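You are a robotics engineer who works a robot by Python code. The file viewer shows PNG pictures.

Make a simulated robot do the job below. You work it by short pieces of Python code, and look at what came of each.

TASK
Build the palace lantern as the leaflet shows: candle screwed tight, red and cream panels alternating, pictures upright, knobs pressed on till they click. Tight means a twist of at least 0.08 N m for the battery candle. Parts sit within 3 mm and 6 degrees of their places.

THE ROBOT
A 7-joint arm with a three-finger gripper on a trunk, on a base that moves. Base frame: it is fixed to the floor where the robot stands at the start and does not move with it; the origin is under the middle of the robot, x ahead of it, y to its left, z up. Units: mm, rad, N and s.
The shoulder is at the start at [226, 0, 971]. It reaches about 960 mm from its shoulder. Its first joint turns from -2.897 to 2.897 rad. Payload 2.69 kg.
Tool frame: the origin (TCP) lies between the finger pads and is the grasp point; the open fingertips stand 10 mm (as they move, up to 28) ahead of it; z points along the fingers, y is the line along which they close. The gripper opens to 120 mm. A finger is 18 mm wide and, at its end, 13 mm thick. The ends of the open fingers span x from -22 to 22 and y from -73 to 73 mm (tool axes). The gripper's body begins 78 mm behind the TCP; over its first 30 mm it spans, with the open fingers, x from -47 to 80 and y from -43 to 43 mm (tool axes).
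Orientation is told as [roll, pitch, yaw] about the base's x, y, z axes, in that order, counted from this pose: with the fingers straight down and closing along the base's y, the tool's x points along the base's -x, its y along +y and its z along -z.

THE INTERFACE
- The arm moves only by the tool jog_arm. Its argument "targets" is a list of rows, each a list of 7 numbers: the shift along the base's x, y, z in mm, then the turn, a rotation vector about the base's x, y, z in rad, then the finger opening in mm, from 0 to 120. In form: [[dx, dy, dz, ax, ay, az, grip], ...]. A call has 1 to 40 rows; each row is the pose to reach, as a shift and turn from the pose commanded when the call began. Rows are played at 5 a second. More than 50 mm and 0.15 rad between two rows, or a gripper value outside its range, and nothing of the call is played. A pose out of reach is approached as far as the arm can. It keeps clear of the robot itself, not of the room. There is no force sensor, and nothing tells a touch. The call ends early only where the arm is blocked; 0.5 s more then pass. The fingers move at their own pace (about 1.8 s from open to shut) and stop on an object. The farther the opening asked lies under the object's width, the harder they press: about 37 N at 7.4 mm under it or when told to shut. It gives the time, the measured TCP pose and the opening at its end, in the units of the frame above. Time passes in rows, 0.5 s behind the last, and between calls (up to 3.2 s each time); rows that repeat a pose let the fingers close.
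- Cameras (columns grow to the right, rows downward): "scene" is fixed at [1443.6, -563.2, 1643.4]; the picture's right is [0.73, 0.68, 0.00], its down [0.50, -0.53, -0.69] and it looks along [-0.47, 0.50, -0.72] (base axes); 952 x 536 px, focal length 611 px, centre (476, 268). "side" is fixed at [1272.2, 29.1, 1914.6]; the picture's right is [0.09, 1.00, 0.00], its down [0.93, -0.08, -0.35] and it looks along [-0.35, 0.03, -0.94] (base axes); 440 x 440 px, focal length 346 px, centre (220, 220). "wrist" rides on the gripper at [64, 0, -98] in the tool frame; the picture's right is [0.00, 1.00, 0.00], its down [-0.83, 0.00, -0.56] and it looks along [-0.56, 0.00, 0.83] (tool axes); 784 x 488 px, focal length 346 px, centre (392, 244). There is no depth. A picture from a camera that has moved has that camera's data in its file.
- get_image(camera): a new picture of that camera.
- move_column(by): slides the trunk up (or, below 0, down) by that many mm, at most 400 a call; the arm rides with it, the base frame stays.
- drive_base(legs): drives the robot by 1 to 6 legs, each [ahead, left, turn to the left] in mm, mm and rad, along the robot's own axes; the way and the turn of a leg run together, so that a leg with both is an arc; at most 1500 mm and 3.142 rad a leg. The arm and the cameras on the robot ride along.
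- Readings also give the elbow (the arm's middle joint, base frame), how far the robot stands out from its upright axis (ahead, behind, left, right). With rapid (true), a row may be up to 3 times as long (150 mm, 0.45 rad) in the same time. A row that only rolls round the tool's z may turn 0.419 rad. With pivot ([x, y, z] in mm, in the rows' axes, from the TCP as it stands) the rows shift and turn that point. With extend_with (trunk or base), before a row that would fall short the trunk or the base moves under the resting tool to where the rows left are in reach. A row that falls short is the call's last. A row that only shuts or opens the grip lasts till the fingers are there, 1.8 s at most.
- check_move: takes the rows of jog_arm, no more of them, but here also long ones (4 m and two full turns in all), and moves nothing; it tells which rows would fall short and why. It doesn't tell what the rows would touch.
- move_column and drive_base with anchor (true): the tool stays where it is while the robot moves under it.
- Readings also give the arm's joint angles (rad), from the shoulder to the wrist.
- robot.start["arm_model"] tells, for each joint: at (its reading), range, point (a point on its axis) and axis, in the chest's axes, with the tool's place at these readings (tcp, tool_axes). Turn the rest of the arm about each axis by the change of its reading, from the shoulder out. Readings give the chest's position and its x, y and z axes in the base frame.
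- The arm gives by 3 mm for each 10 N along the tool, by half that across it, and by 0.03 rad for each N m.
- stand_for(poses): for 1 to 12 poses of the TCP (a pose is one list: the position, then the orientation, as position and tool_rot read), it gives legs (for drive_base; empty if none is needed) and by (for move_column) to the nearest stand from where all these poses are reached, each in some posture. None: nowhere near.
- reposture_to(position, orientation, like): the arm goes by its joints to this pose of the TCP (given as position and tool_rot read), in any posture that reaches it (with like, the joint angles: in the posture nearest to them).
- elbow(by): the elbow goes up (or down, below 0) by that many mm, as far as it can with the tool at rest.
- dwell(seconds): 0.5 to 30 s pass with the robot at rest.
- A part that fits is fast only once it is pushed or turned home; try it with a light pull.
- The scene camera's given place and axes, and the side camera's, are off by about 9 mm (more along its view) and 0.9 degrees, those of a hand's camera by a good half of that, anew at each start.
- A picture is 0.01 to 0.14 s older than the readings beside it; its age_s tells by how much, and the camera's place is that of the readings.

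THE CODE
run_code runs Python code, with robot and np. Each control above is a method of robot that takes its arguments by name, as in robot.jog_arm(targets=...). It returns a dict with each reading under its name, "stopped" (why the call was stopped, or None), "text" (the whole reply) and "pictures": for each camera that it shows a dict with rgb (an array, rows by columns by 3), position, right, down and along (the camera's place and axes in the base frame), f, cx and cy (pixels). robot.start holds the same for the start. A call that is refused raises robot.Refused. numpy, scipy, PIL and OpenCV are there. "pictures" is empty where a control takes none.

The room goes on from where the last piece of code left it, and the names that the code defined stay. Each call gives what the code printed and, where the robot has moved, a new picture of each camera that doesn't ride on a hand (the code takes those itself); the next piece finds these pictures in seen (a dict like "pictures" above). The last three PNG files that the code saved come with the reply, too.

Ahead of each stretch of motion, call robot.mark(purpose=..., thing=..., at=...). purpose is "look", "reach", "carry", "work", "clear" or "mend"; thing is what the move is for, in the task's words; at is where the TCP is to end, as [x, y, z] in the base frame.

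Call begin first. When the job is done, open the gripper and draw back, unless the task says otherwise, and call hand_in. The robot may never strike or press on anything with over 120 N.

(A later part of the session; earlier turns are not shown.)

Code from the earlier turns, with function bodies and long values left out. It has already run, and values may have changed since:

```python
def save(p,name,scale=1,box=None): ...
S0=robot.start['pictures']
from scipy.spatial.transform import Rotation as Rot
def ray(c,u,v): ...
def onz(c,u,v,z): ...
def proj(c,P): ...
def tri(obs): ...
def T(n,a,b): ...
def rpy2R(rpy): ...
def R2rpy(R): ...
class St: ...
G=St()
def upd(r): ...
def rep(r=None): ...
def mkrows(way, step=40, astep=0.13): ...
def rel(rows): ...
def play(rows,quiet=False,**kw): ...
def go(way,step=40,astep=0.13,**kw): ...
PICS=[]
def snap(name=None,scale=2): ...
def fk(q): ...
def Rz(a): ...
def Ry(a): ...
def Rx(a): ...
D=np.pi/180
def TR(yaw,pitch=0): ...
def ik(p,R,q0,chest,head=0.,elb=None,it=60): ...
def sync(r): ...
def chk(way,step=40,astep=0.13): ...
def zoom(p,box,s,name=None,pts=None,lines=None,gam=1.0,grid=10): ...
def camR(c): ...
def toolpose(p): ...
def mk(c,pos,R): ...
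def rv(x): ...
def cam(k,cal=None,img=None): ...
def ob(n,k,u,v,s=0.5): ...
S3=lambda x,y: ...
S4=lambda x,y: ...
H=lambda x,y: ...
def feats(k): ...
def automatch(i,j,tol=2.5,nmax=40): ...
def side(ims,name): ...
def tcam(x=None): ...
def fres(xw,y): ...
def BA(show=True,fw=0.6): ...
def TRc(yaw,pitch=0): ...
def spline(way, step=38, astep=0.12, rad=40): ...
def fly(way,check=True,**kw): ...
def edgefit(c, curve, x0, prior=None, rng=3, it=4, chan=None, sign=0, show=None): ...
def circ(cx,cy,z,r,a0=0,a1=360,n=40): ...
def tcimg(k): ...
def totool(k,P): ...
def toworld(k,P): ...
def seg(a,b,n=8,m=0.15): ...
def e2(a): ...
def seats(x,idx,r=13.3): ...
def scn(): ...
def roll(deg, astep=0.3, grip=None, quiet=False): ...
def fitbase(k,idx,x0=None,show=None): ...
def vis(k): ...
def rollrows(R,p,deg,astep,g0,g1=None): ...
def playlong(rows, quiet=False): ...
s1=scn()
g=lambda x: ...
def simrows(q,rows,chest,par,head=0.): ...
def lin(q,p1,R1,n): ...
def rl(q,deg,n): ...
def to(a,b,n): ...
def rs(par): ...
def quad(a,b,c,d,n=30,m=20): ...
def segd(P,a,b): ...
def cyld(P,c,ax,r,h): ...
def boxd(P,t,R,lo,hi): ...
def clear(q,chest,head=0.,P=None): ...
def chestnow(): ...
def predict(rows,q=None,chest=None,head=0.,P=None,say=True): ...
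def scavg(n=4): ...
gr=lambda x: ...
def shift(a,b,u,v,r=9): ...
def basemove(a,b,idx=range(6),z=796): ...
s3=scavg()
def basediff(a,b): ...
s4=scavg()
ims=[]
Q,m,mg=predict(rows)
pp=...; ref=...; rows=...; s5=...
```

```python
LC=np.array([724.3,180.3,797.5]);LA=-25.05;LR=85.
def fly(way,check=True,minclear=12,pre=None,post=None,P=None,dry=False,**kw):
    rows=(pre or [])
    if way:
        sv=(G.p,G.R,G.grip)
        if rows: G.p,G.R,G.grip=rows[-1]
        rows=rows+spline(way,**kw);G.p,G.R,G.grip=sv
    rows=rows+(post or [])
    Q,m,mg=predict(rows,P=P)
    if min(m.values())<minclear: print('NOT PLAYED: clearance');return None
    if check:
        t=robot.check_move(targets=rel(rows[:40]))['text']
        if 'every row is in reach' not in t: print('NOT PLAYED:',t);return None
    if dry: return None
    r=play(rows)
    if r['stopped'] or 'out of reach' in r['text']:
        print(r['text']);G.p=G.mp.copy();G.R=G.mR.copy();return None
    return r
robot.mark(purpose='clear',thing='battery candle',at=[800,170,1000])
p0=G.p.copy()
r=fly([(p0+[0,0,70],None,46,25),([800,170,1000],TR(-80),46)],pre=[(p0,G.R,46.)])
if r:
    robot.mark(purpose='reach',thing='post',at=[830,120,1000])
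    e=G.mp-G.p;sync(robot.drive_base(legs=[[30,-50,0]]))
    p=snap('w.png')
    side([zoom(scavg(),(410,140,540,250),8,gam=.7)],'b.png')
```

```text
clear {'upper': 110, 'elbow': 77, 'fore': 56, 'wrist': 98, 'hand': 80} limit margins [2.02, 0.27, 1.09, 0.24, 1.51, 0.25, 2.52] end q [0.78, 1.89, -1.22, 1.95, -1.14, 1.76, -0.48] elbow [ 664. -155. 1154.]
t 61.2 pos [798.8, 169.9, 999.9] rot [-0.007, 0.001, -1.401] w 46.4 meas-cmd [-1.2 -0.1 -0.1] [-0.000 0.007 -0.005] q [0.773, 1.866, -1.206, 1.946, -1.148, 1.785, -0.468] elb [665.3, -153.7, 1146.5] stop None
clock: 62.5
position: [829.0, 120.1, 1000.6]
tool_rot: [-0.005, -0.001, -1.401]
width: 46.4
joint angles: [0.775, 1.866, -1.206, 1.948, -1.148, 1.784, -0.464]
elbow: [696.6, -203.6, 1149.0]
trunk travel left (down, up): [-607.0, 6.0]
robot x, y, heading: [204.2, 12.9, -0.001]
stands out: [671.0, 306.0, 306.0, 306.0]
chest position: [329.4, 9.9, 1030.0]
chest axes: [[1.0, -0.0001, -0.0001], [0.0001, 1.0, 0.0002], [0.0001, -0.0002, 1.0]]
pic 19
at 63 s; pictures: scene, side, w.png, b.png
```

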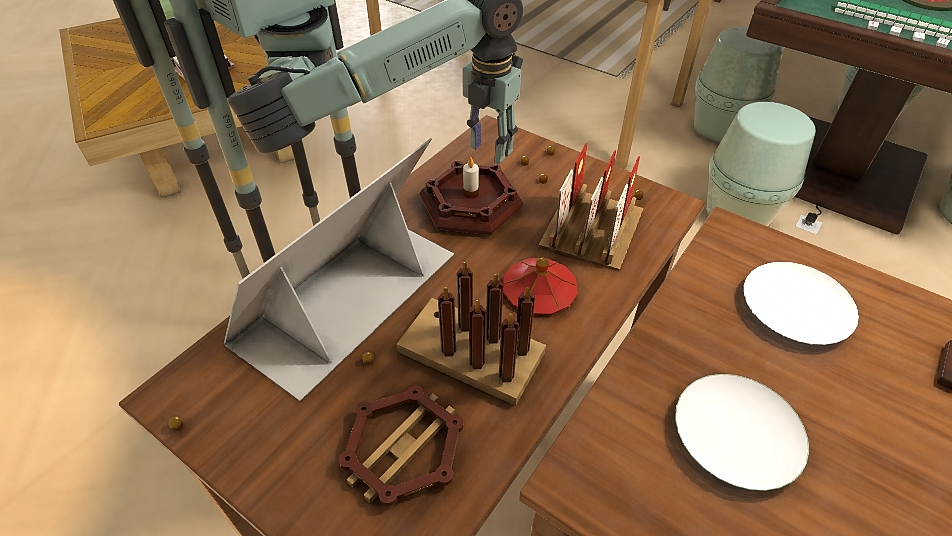

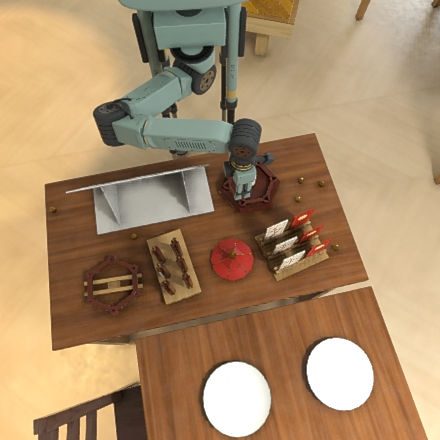

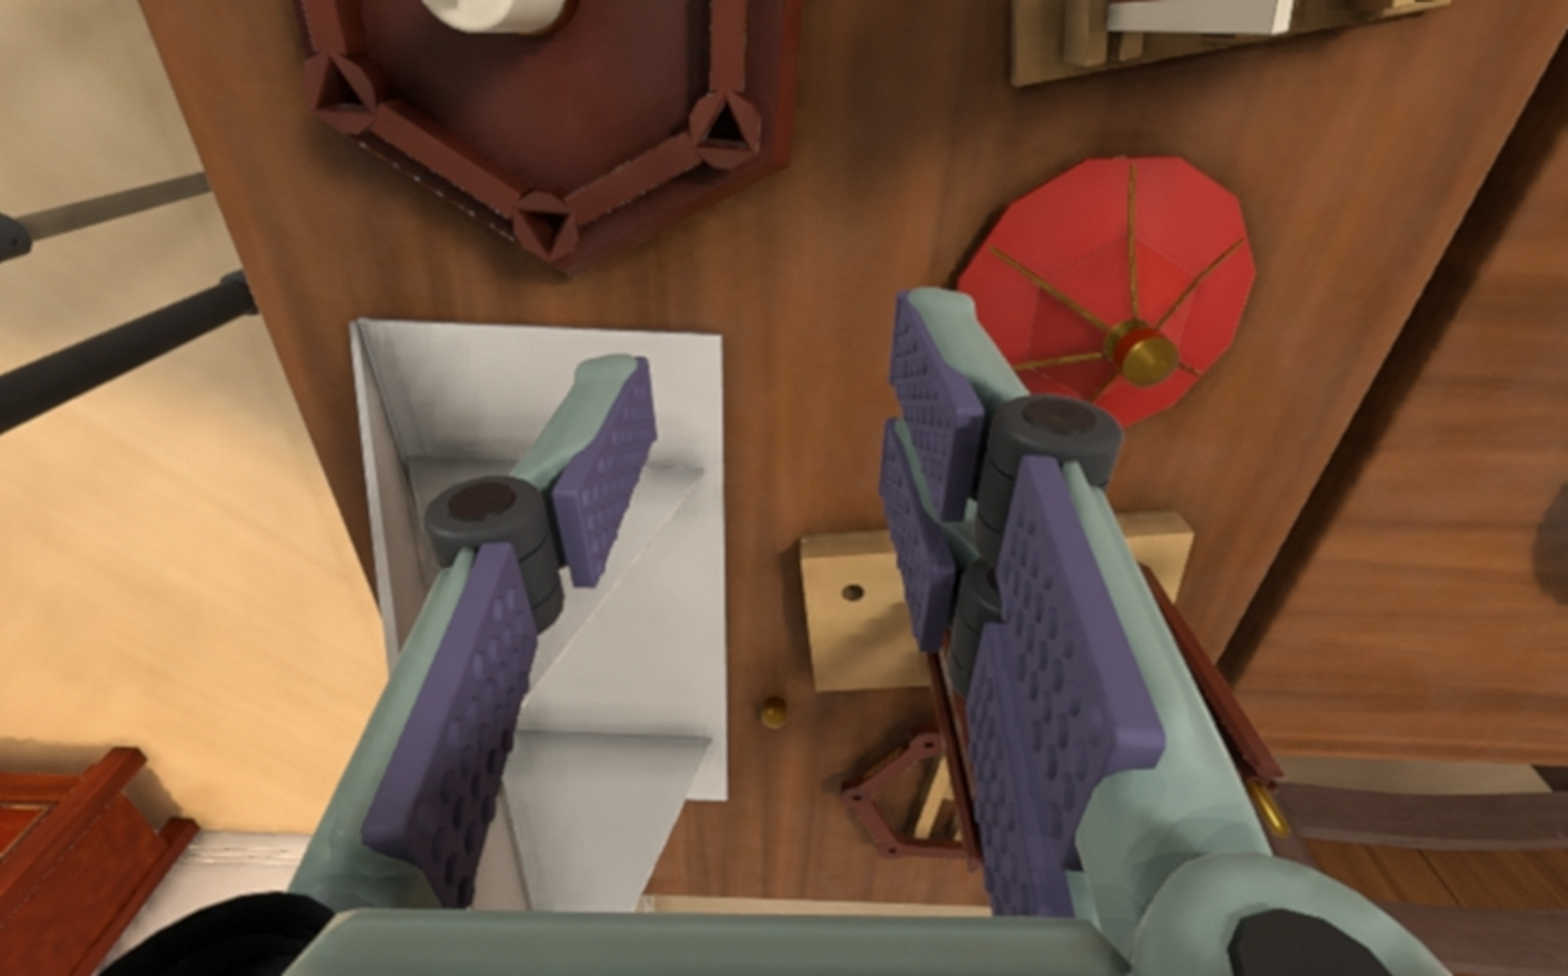

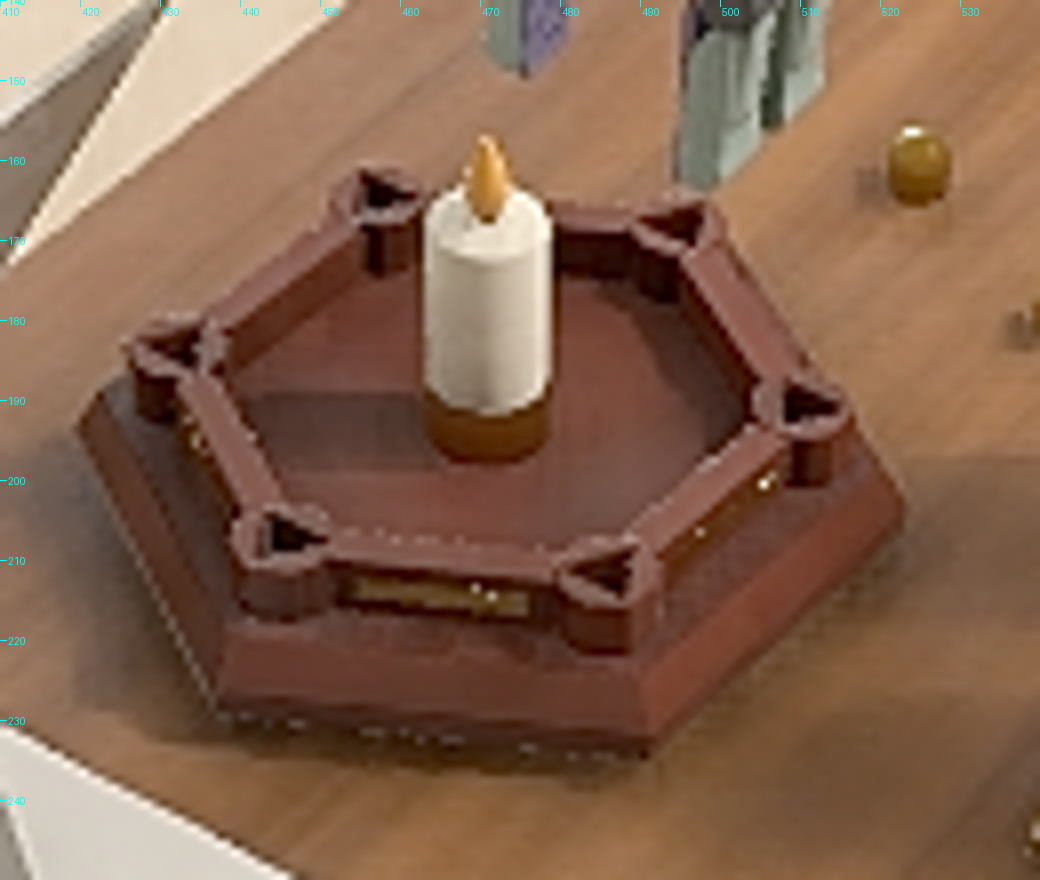

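```python
ub=e2(15.5);vb=e2(-74.5)
PA=np.array([966.7,-86.8,913.]);POST={'A':PA,'B':PA+55*ub,'C':PA+110*ub,'D':PA+60*vb,'E':PA+55*ub+60*vb,'F':PA+110*ub+60*vb}
PY=-14.5
P=POST['A'];robot.mark(purpose='reach',thing='post',at=[P[0],P[1],910])
r=fly([([P[0]-5,P[1]+10,1010],TR(PY),42,45),([P[0],P[1],962],TR(PY),40)])
p=snap('w.png');k=len(PICS)-1
def hexv(c,a0,z,r=11.8): return [np.array([c[0],c[1],z])+r/np.cos(30*D)*e2(a0+30+60*j) for j in range(6)]
def postlines(c,a0,z0,z1):
    V=hexv(c,a0,z1);W=hexv(c,a0,z0);return [seg(V[j],V[(j+1)%6],2,0) for j in range(6)]+[seg(W[j],W[(j+1)%6],2,0) for j in range(6)]
c=cam(k);zoom(c,(280,100,500,340),5,'a.png',gam=.6,lines=[proj(c,L) for n in 'AD' for L in postlines(POST[n],195.5,773,913)])
```

```text
clear {'upper': 122, 'elbow': 109, 'fore': 105, 'wrist': 99, 'hand': 48} limit margins [1.89, 0.26, 1.13, 0.63, 1.57, 0.22, 0.7] end q [0.97, 1.86, -1.44, 1.52, -1.29, 1.71, -2.3] elbow [ 652. -255. 1136.]
t 65.5 pos [966.2, -87.4, 961.8] rot [-0.005, 0.0, -0.252] w 39.4 meas-cmd [-0.5 -0.6 -0.2] [-0.005 0.001 0.001] q [0.972, 1.827, -1.407, 1.524, -1.319, 1.744, -2.297] elb [652.9, -257.0, 1127.1] stop None
pic 20
at 66 s; pictures: scene, side, w.png, a.png
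```

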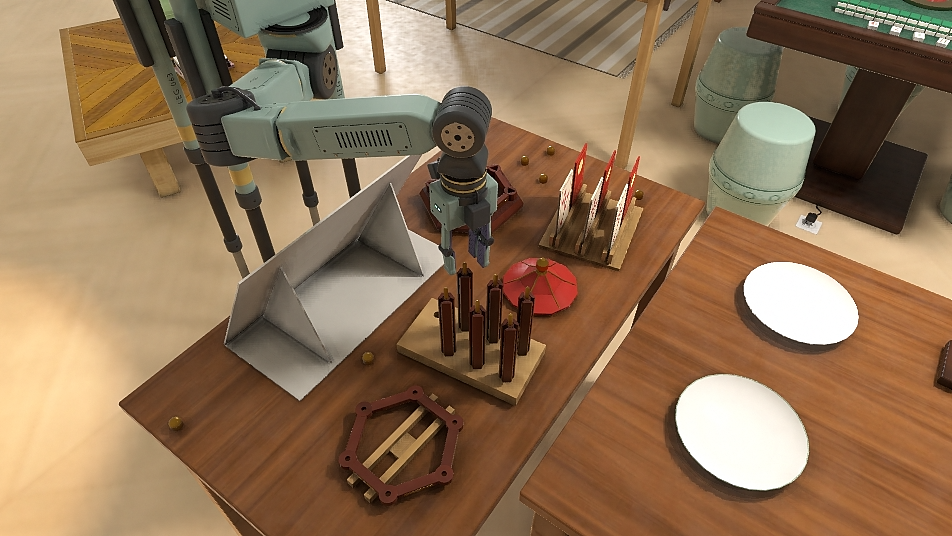

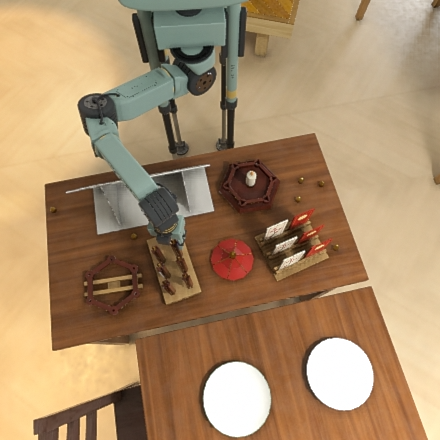

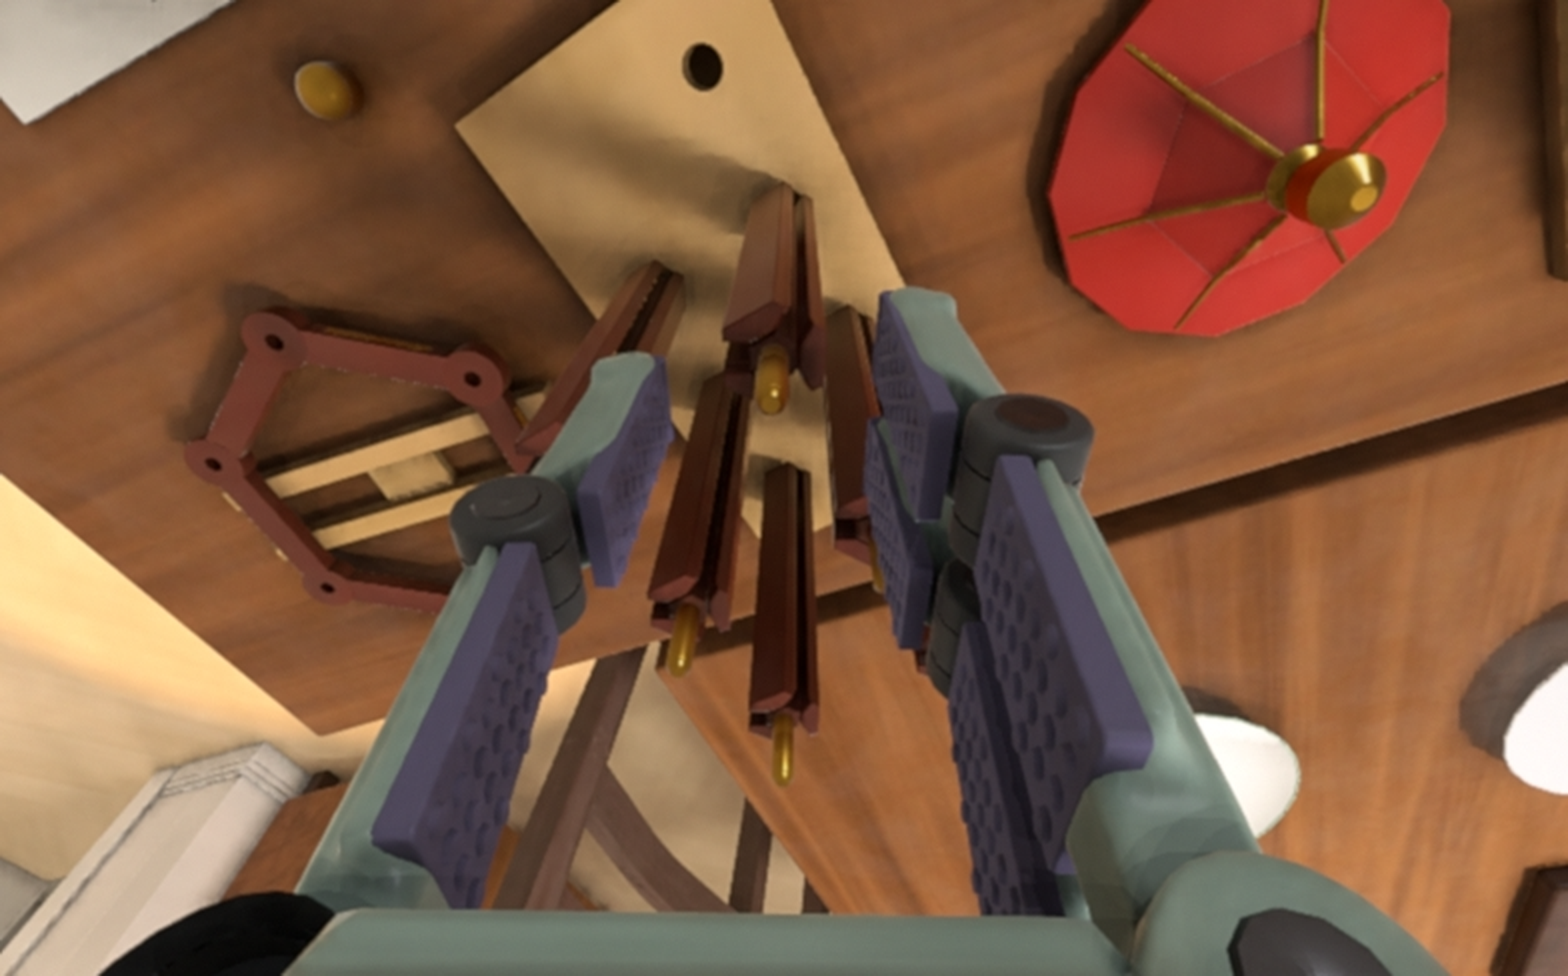

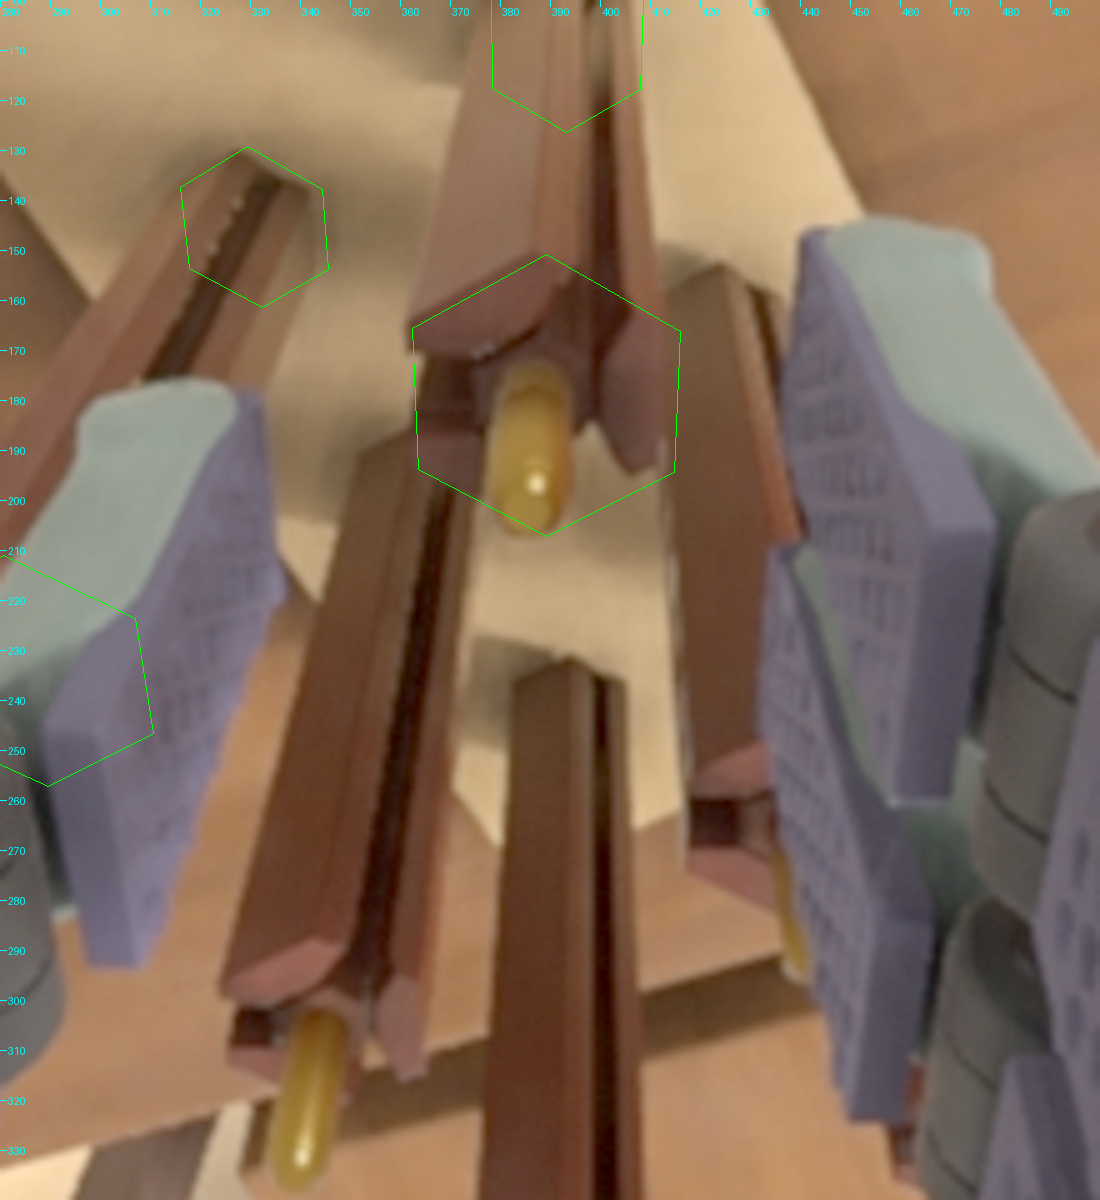

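```python
c=cam(20);print(onz(c,386.2,179.5,913),onz(c,343,305,913),c['tp'],R2rpy(c['tR'])*1000)
ob('pinA',20,385.3,198.5,1);ob('pinE',20,340,332,1);ob('pinF',20,*H(783,777),1);ob('bk1',20,*H(455,126));ob('rh0',20,*H(274,341),.7);ob('rh5',20,*H(472,378),.7);ob('rh1',20,*H(213,463),.7);ob('rh2',20,*H(327,588),.7);ob('k5',20,*H(325,89),1);ob('k5',19,*H(773,712),1);ob('bk2',19,*H(801,556),1);ob('bk1',19,*H(815,691),1)
BA(['pin','bk','seat'])
PA=np.array([965.7,-87.1,913.]);POST={'A':PA,'B':PA+55*ub,'C':PA+110*ub,'D':PA+60*vb,'E':PA+55*ub+60*vb,'F':PA+110*ub+60*vb}
def aim(k,p,R):
    # command that brings the measured pose of picture k to (p,R)
    c=cam(k);q=PICS[k];return q['cp']+(np.array(p)-c['tp']),R@c['tR'].T@q['cR']
def pickrows(k,P,z=910,yaw=PY):
    R=TR(yaw);p,Rc=aim(k,np.r_[P[:2],z]-0.8*R[:,1],R)
    return mkrows([(p+[0,0,25],Rc,38,30),(p,Rc,37,13),(None,None,15)])
r=fly(None,pre=pickrows(20,POST['A']))
p=snap('w.png');k=len(PICS)-1;print(cam(k)['tp'],R2rpy(cam(k)['tR'])*1000)
```

```text
[965.9 -88.  913. ] [1034.7 -131.8  913. ] [965.8 -87.6 961.5] [  -5.    -0.4 -248.1]
rms 0.63 w [-1.8  4.2  1.5  0.4 -9.7 -6.7] +- [0.4 0.1 0.9 0.9 0.8 0.7] sc [-6.2  2.2 -9.  -5.8 -1.9 -3.2] sd [-0.2 -0.5  0.  -0.7 -4.7 -5. ]
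pinD [ 981.4 -144.4  935. ] [0.2, 0.5, 0.0]
pinA [965.  -87.1 935.1] [0.7, 0.6, 0.2, 0.8, 0.8]
pinE [1033.6 -129.8  934.6] [0.2, 0.6, 0.1, 0.3]
pinB [1018.3  -72.5  934.9] [0.2, 0.4, 0.1]
pinF [1086.3 -115.1  934.7] [0.3, 0.4, 0.1, 0.9]
pinC [1070.6  -57.7  934.2] [0.2, 0.5, 0.3]
bk1 [ 905.5 -197.3  773.9] [0.0, 0.3, 0.5, 0.4, 0.2, 0.3, 0.1]
bk2 [873.9 -81.3 772.4] [0.2, 0.7, 0.3, 0.4, 0.5]
bk3 [1095.3  -20.2  773.6] [0.7, 0.4, 0.7, 0.4, 0.3, 0.4, 0.6]
bk4 [1127.2 -136.9  775.4] [0.0, 0.0]
seat0 [801.3 144.4 797.9] [0.3, 0.1, 0.9, 0.3, 0.3, 0.1]
seat3 [647.  216.5 796.8] [0.3, 0.5, 0.3, 0.4, 0.7, 0.4]
seat1 [793.9 229.1 797.3] [1.0, 0.1, 1.5, 0.6, 0.4]
seat4 [654.8 131.5 798.3] [0.7, 0.4, 0.6, 0.1]
clear {'upper': 127, 'elbow': 94, 'fore': 66, 'wrist': 135, 'hand': 91} limit margins [1.88, 0.35, 1.09, 0.99, 1.49, 0.29, 0.71] end q [0.99, 1.77, -1.47, 1.58, -1.37, 1.66, -2.27] elbow [ 653. -265. 1105.]
t 67.6 pos [965.8, -88.0, 910.1] rot [0.001, 0.003, -0.257] w 23.2 meas-cmd [-0.4 -0.7 -0.6] [-0.003 0.004 0.001] q [0.99, 1.761, -1.463, 1.58, -1.375, 1.676, -2.274] elb [655.5, -267.1, 1101.6] stop None
pic 21
[965.8 -88.1 910.7] [   1.1    3.4 -254.5]
at 68 s; pictures: scene, side, w.png
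```

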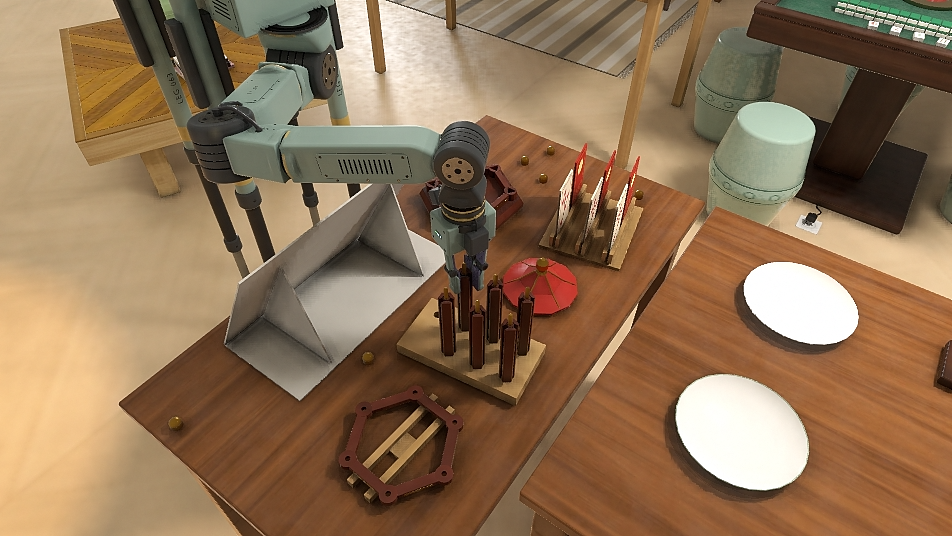

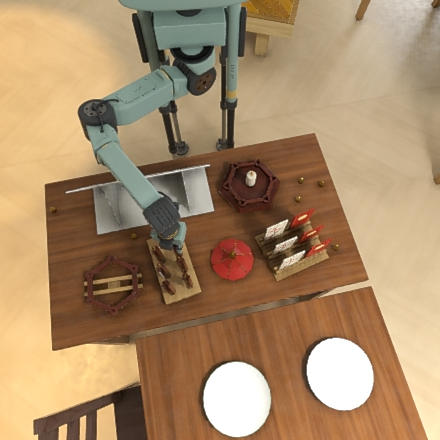

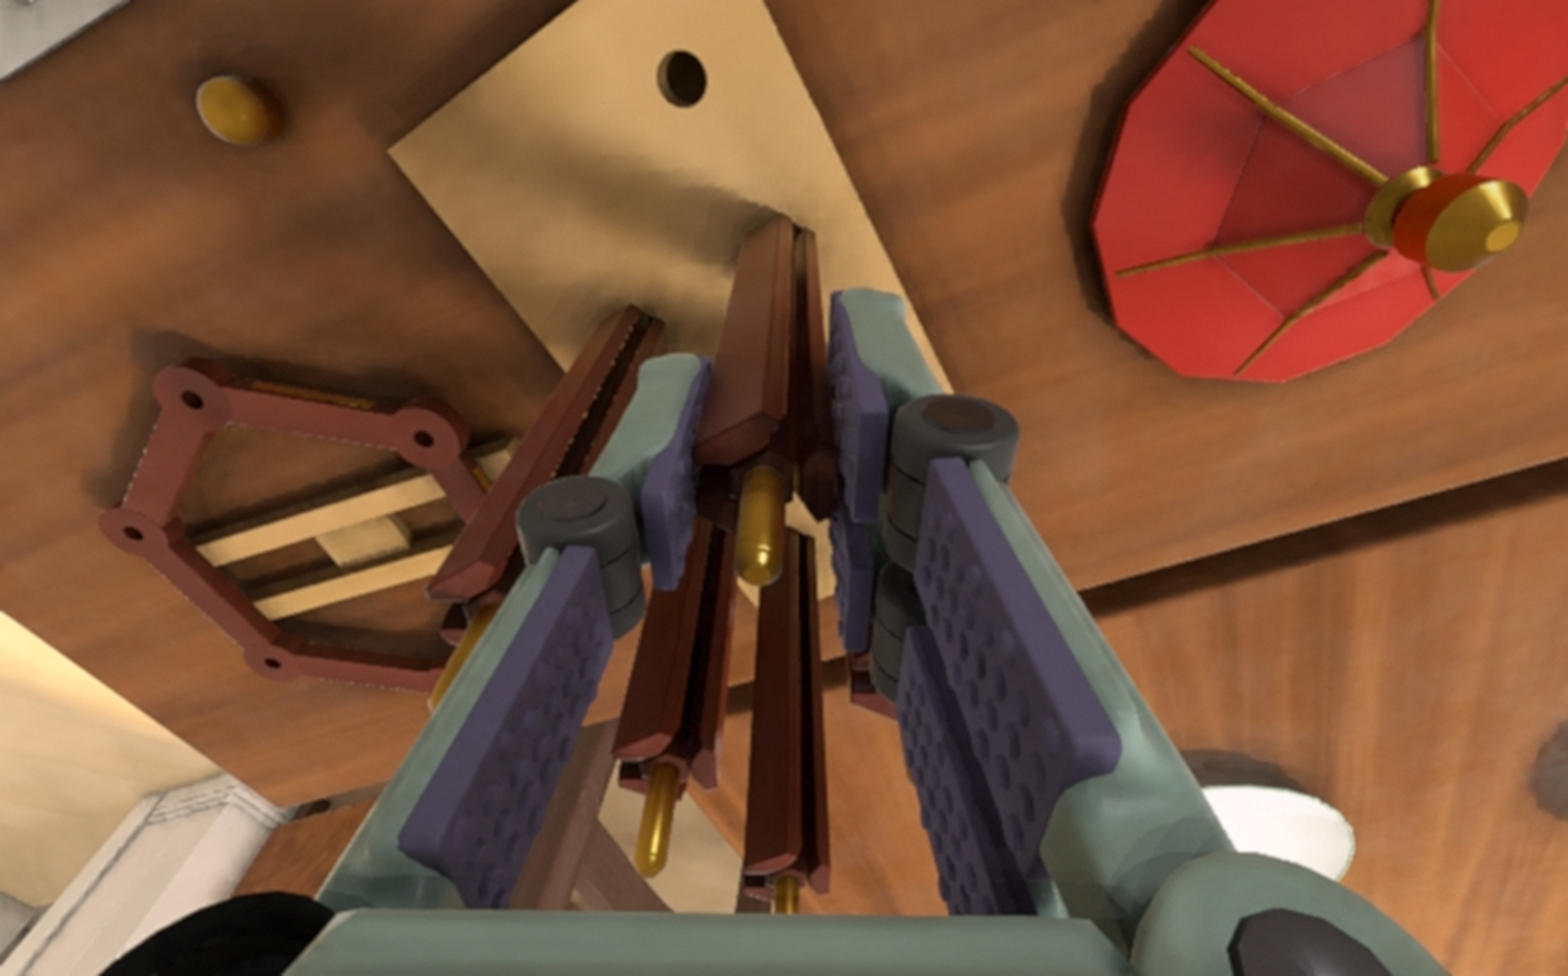

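```python
def seatp(i): return LC+LR*e2(LA+60*i)
def seatyaw(i): return LA+30 if i%2 else LA-30
i=3;S=seatp(i);robot.mark(purpose='carry',thing='post',at=[S[0],S[1],934])
p0=G.p.copy()
pre=mkrows([(p0+[0,0,32],None,None,12)])
r=fly([(p0+[0,0,75],None,None,25),([880,70,1040],TR(-5),None,60),([730,215,1045],TR(3),None,40),([S[0]+8,S[1],1042],TR(seatyaw(i)),None,25),([S[0],S[1],1000],TR(seatyaw(i)),None)],pre=pre)
p=snap('w.png');k=len(PICS)-1;print(cam(k)['tp'],R2rpy(cam(k)['tR'])*1000)
side([zoom(scavg(),(420,60,520,220),7,gam=.7),zoom(p,(340,85,450,245),7,gam=.6)],'b.png')
```

```text
clear {'upper': 106, 'elbow': 83, 'fore': 68, 'wrist': 132, 'hand': 54} limit margins [1.88, 0.18, 1.11, 0.28, 1.49, 0.22, 0.71] end q [0.51, 1.9, -1.05, 2.28, -0.98, 1.72, -1.32] elbow [ 738. -126. 1162.]
t 71.8 pos [646.7, 216.1, 998.7] rot [0.002, 0.005, 0.083] w 23.2 meas-cmd [-0.6 -0.2 -1.3] [0.002 0.005 -0.003] q [0.538, 1.934, -1.058, 2.29, -0.958, 1.679, -1.34] elb [728.7, -132.5, 1174.8] stop None
pic 22
[646.7 215.9 998.7] [ 2.3  4.8 85.3]
at 72 s; pictures: scene, side, w.png, b.png
```

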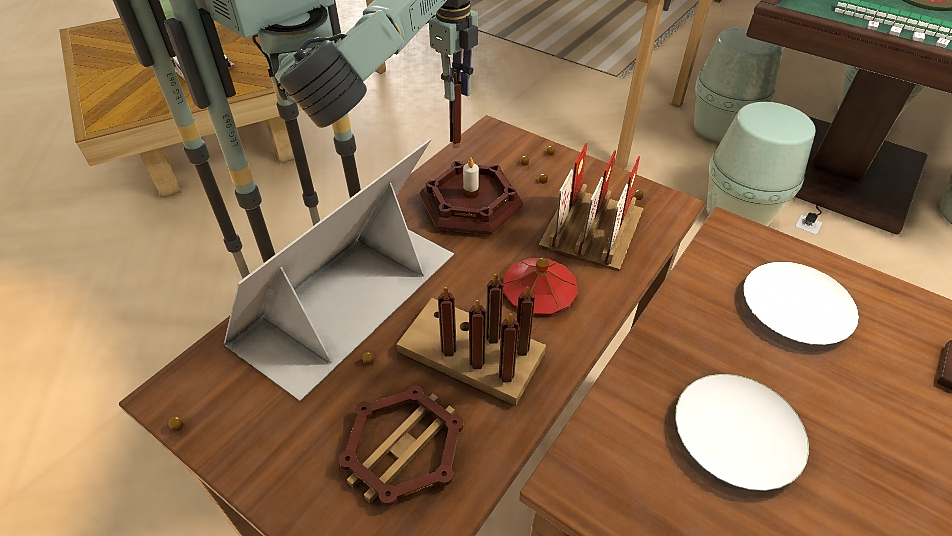

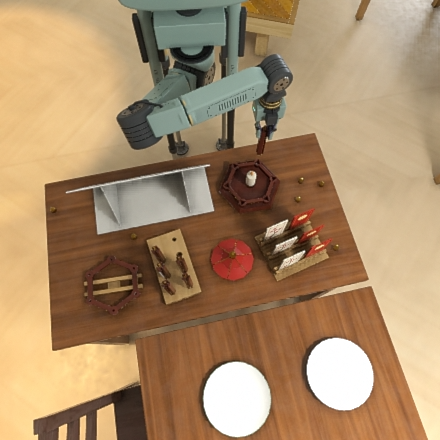

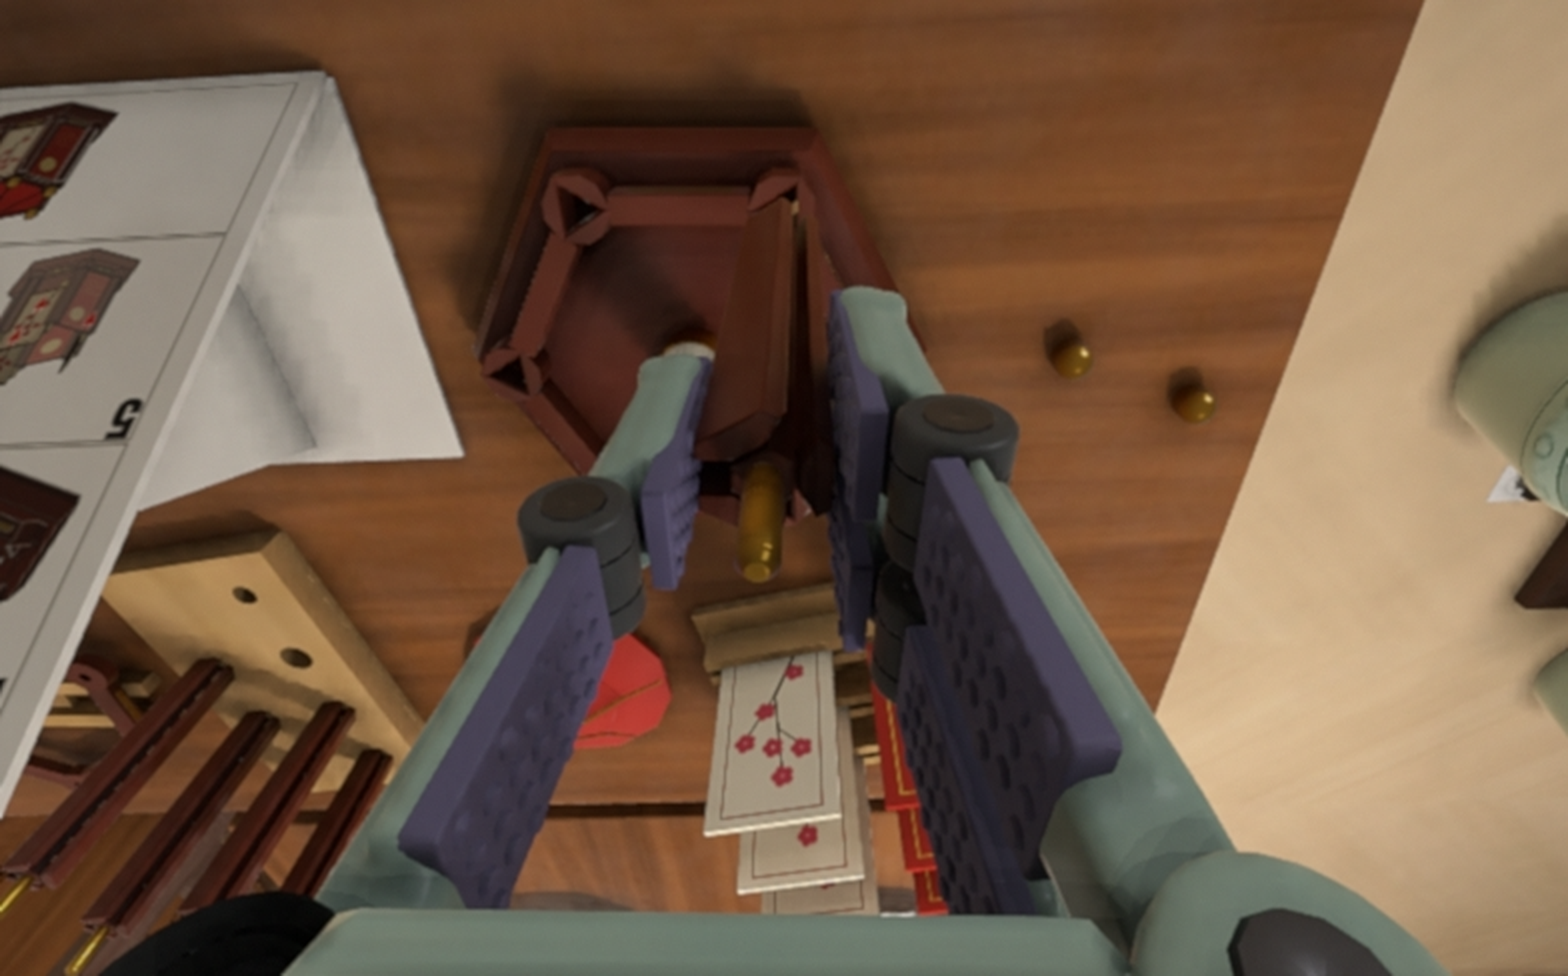

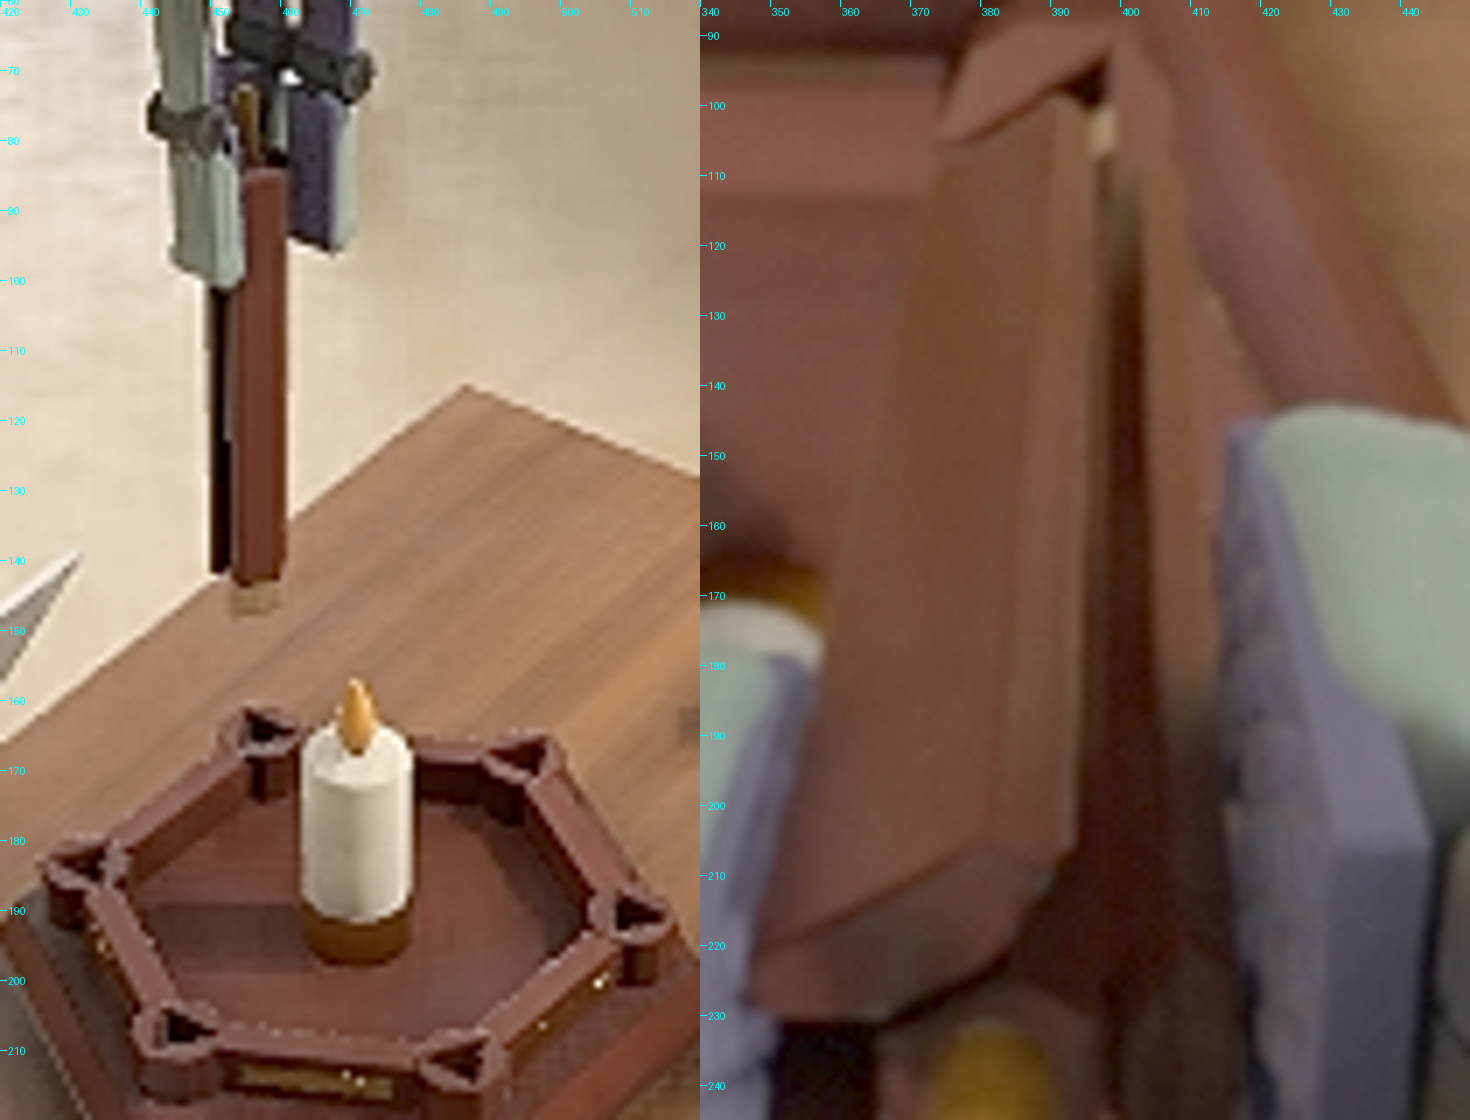

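```python
c=cam('sc');T_=cam(22)['tp'];print(T_)
def atxy(c,u_,v_,P):
    o,d=ray(c,u_,v_);t=((np.array(P[:2])-o[:2])@d[:2])/(d[:2]@d[:2]);return o+t*d
n_=e2(-25)
for nm,q,off in [('top front',(457.5,84.3),10.7),('bottom front',(456.6,143.2),10.7),('tenon',(456.3,147.8),5),('pin tip',(455,72),0)]:
    print(nm,atxy(c,*q,T_+off*n_))
print('post E front', atxy(c,477.5,316,POST['E']+10.7*e2(-44.5)),atxy(c,477.3,368.6,POST['E']+10.7*e2(-44.5)))
print(proj(c,[seatp(3),np.r_[T_[:2],860],np.r_[T_[:2],1000]]))
side([zoom(PICS[21],(335,85,435,300),5,gam=.6),zoom(PICS[22],(335,85,435,300),5,gam=.6),zoom(PICS[22],(100,280,200,400),5,gam=.8)],'a.png')
```

```text
[646.7 215.9 998.7]
top front [ 657.1  212.  1001.5]
bottom front [653.6 208.5 861.4]
tenon [649.2 211.6 845.7]
pin tip [ 646.8  216.  1022.6]
post E front [1041.8 -138.2  914.6] [1041.8 -138.2  774.6]
[[457.7 164.4]
 [456.7 141. ]
 [455.2  82.4]]
at 72 s; pictures: a.png
```

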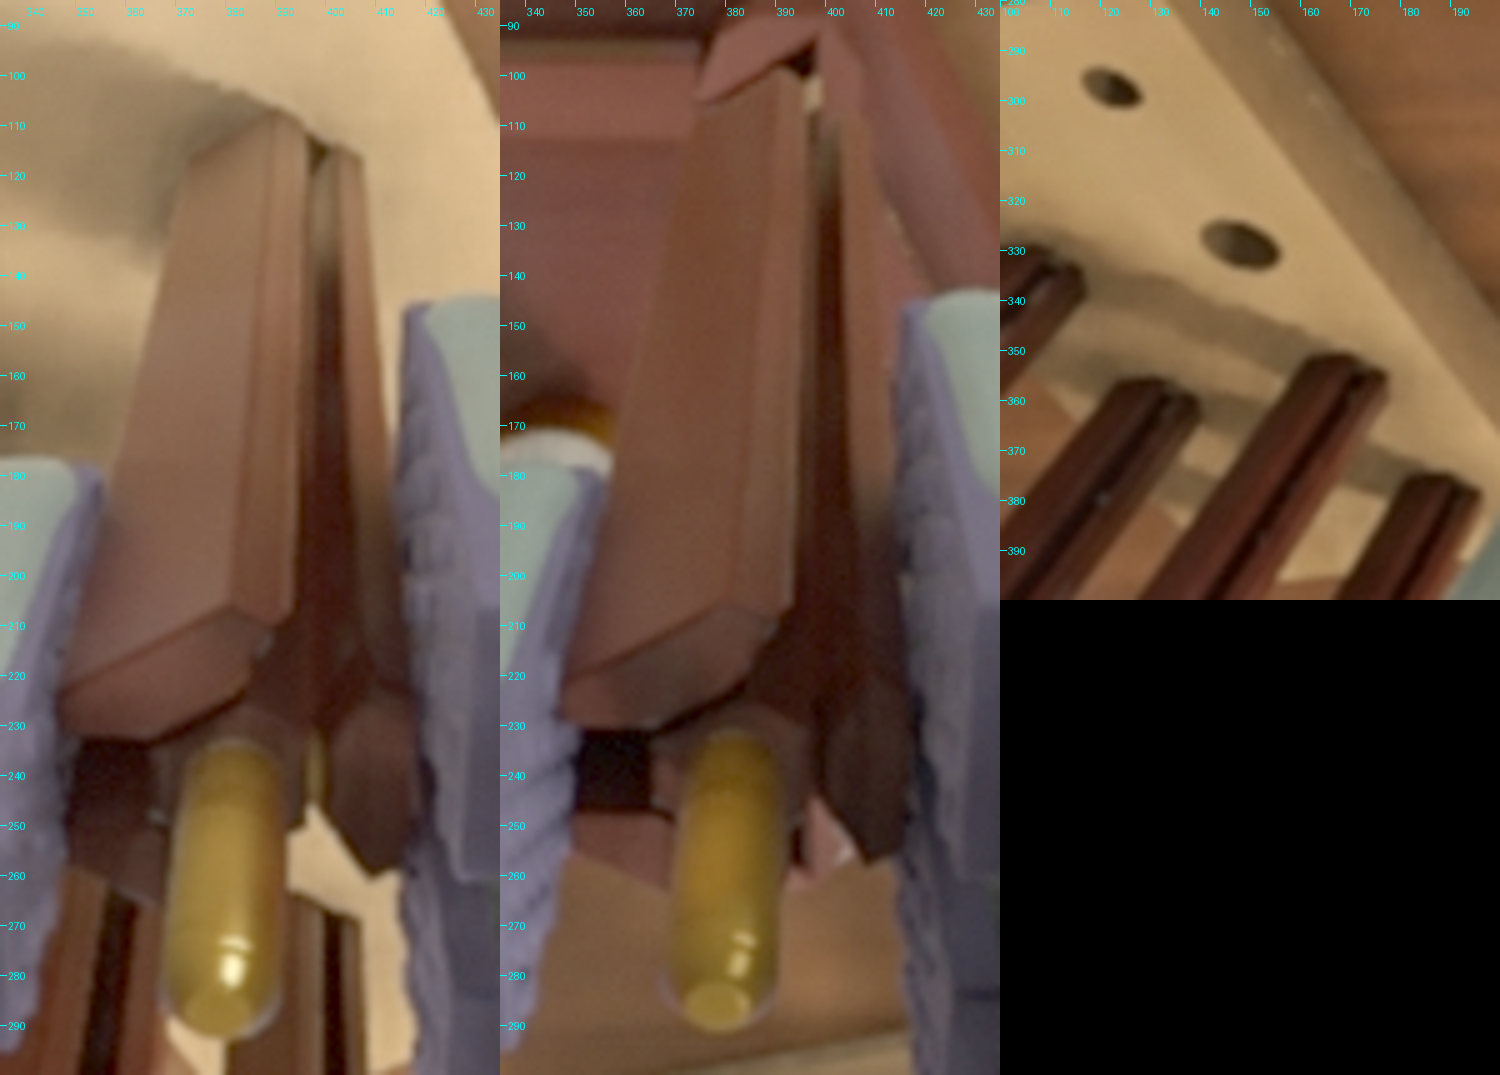

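```python
RV=13.4
def postT(x):
    R=rv([-x[3]/137,x[2]/137,0])@Rz(x[4]*D);return np.array([x[0],x[1],x[5]]),R   # origin at the top, z toward the foot
def postcurves(x,full=True):
    o,R=postT(x);v=lambda a:RV*e2(a);Z=lambda z:np.array([0,0,z])
    g1=11.6*e2(30)+2.3*e2(-60);g2=11.6*e2(30)-2.3*e2(-60)
    L=[seg(v(-60)+Z(45),v(-60)+Z(140),14,.03),seg(g1+Z(15),g1+Z(135),14,.03),seg(v(-60)+Z(140),v(0)+Z(140),12),seg(v(-60),v(0),12),seg(v(0)+Z(140),g1+Z(140),4,.2),
       seg([0,-3,-3],[0,-3,-19],6),seg([0,3,-3],[0,3,-19],6),circ(0,0,-23.5,2,120,240,6),seg(v(60)+Z(70),v(60)+Z(138),10,.03)]
    return [l@R.T+o for l in L]
def fitpost(k,x0,show=None,rng=3):
    tc=tcimg(k);x,e,n=edgefit(tc,postcurves,x0,prior=[3,3,10,6,3,.3],rng=rng,it=5)
    if show: zoom(tc,(335,80,435,300),6.5,show,gam=.55,lines=[proj(tc,L) for L in postcurves(x)])
    print('post in hand',np.round(x,2).tolist(),e,n);return x
xa=fitpost(21,[0,0,0,0,0,-2.5]);xb=fitpost(22,[0.3,0,4.5,0,0,-2.5])
side([zoom(tcimg(k),(335,80,435,300),6.5,gam=.55,lines=[proj(tcimg(k),L) for L in postcurves(x)]) for k,x in((21,xa),(22,xb))],'a.png')
def fitbase(k,idx,x0=None,show=None):
    x0=[LC[0],LC[1],LA] if x0 is None else x0
    cv=lambda x:seats([x[0],x[1],LC[2],x[2],LR],idx,11.5)
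    x,e,n=edgefit(cam(k),cv,x0,prior=[3,3,.5],rng=3,it=5,chan=np.array([1.,.3,.3]))
    if show: zoom(cam(k),(220,40,620,320),4,show,gam=.6,lines=[proj(cam(k),L) for L in cv(x)+seats([x[0],x[1],LC[2],x[2],LR],range(6),11.5)],grid=20)
    print('base',np.round(x,2).tolist(),e,n);return x
xs=fitbase(22,[4,5],show='b.png')
```

```text
post in hand [0.21, 0.29, -0.94, -0.0, -1.38, -2.43] 0.27 79
post in hand [0.41, -0.17, 4.08, 0.36, 0.02, -2.56] 0.26 67
base [723.67, 180.73, -25.03] 0.29 50
at 72 s; pictures: a.png, b.png
```

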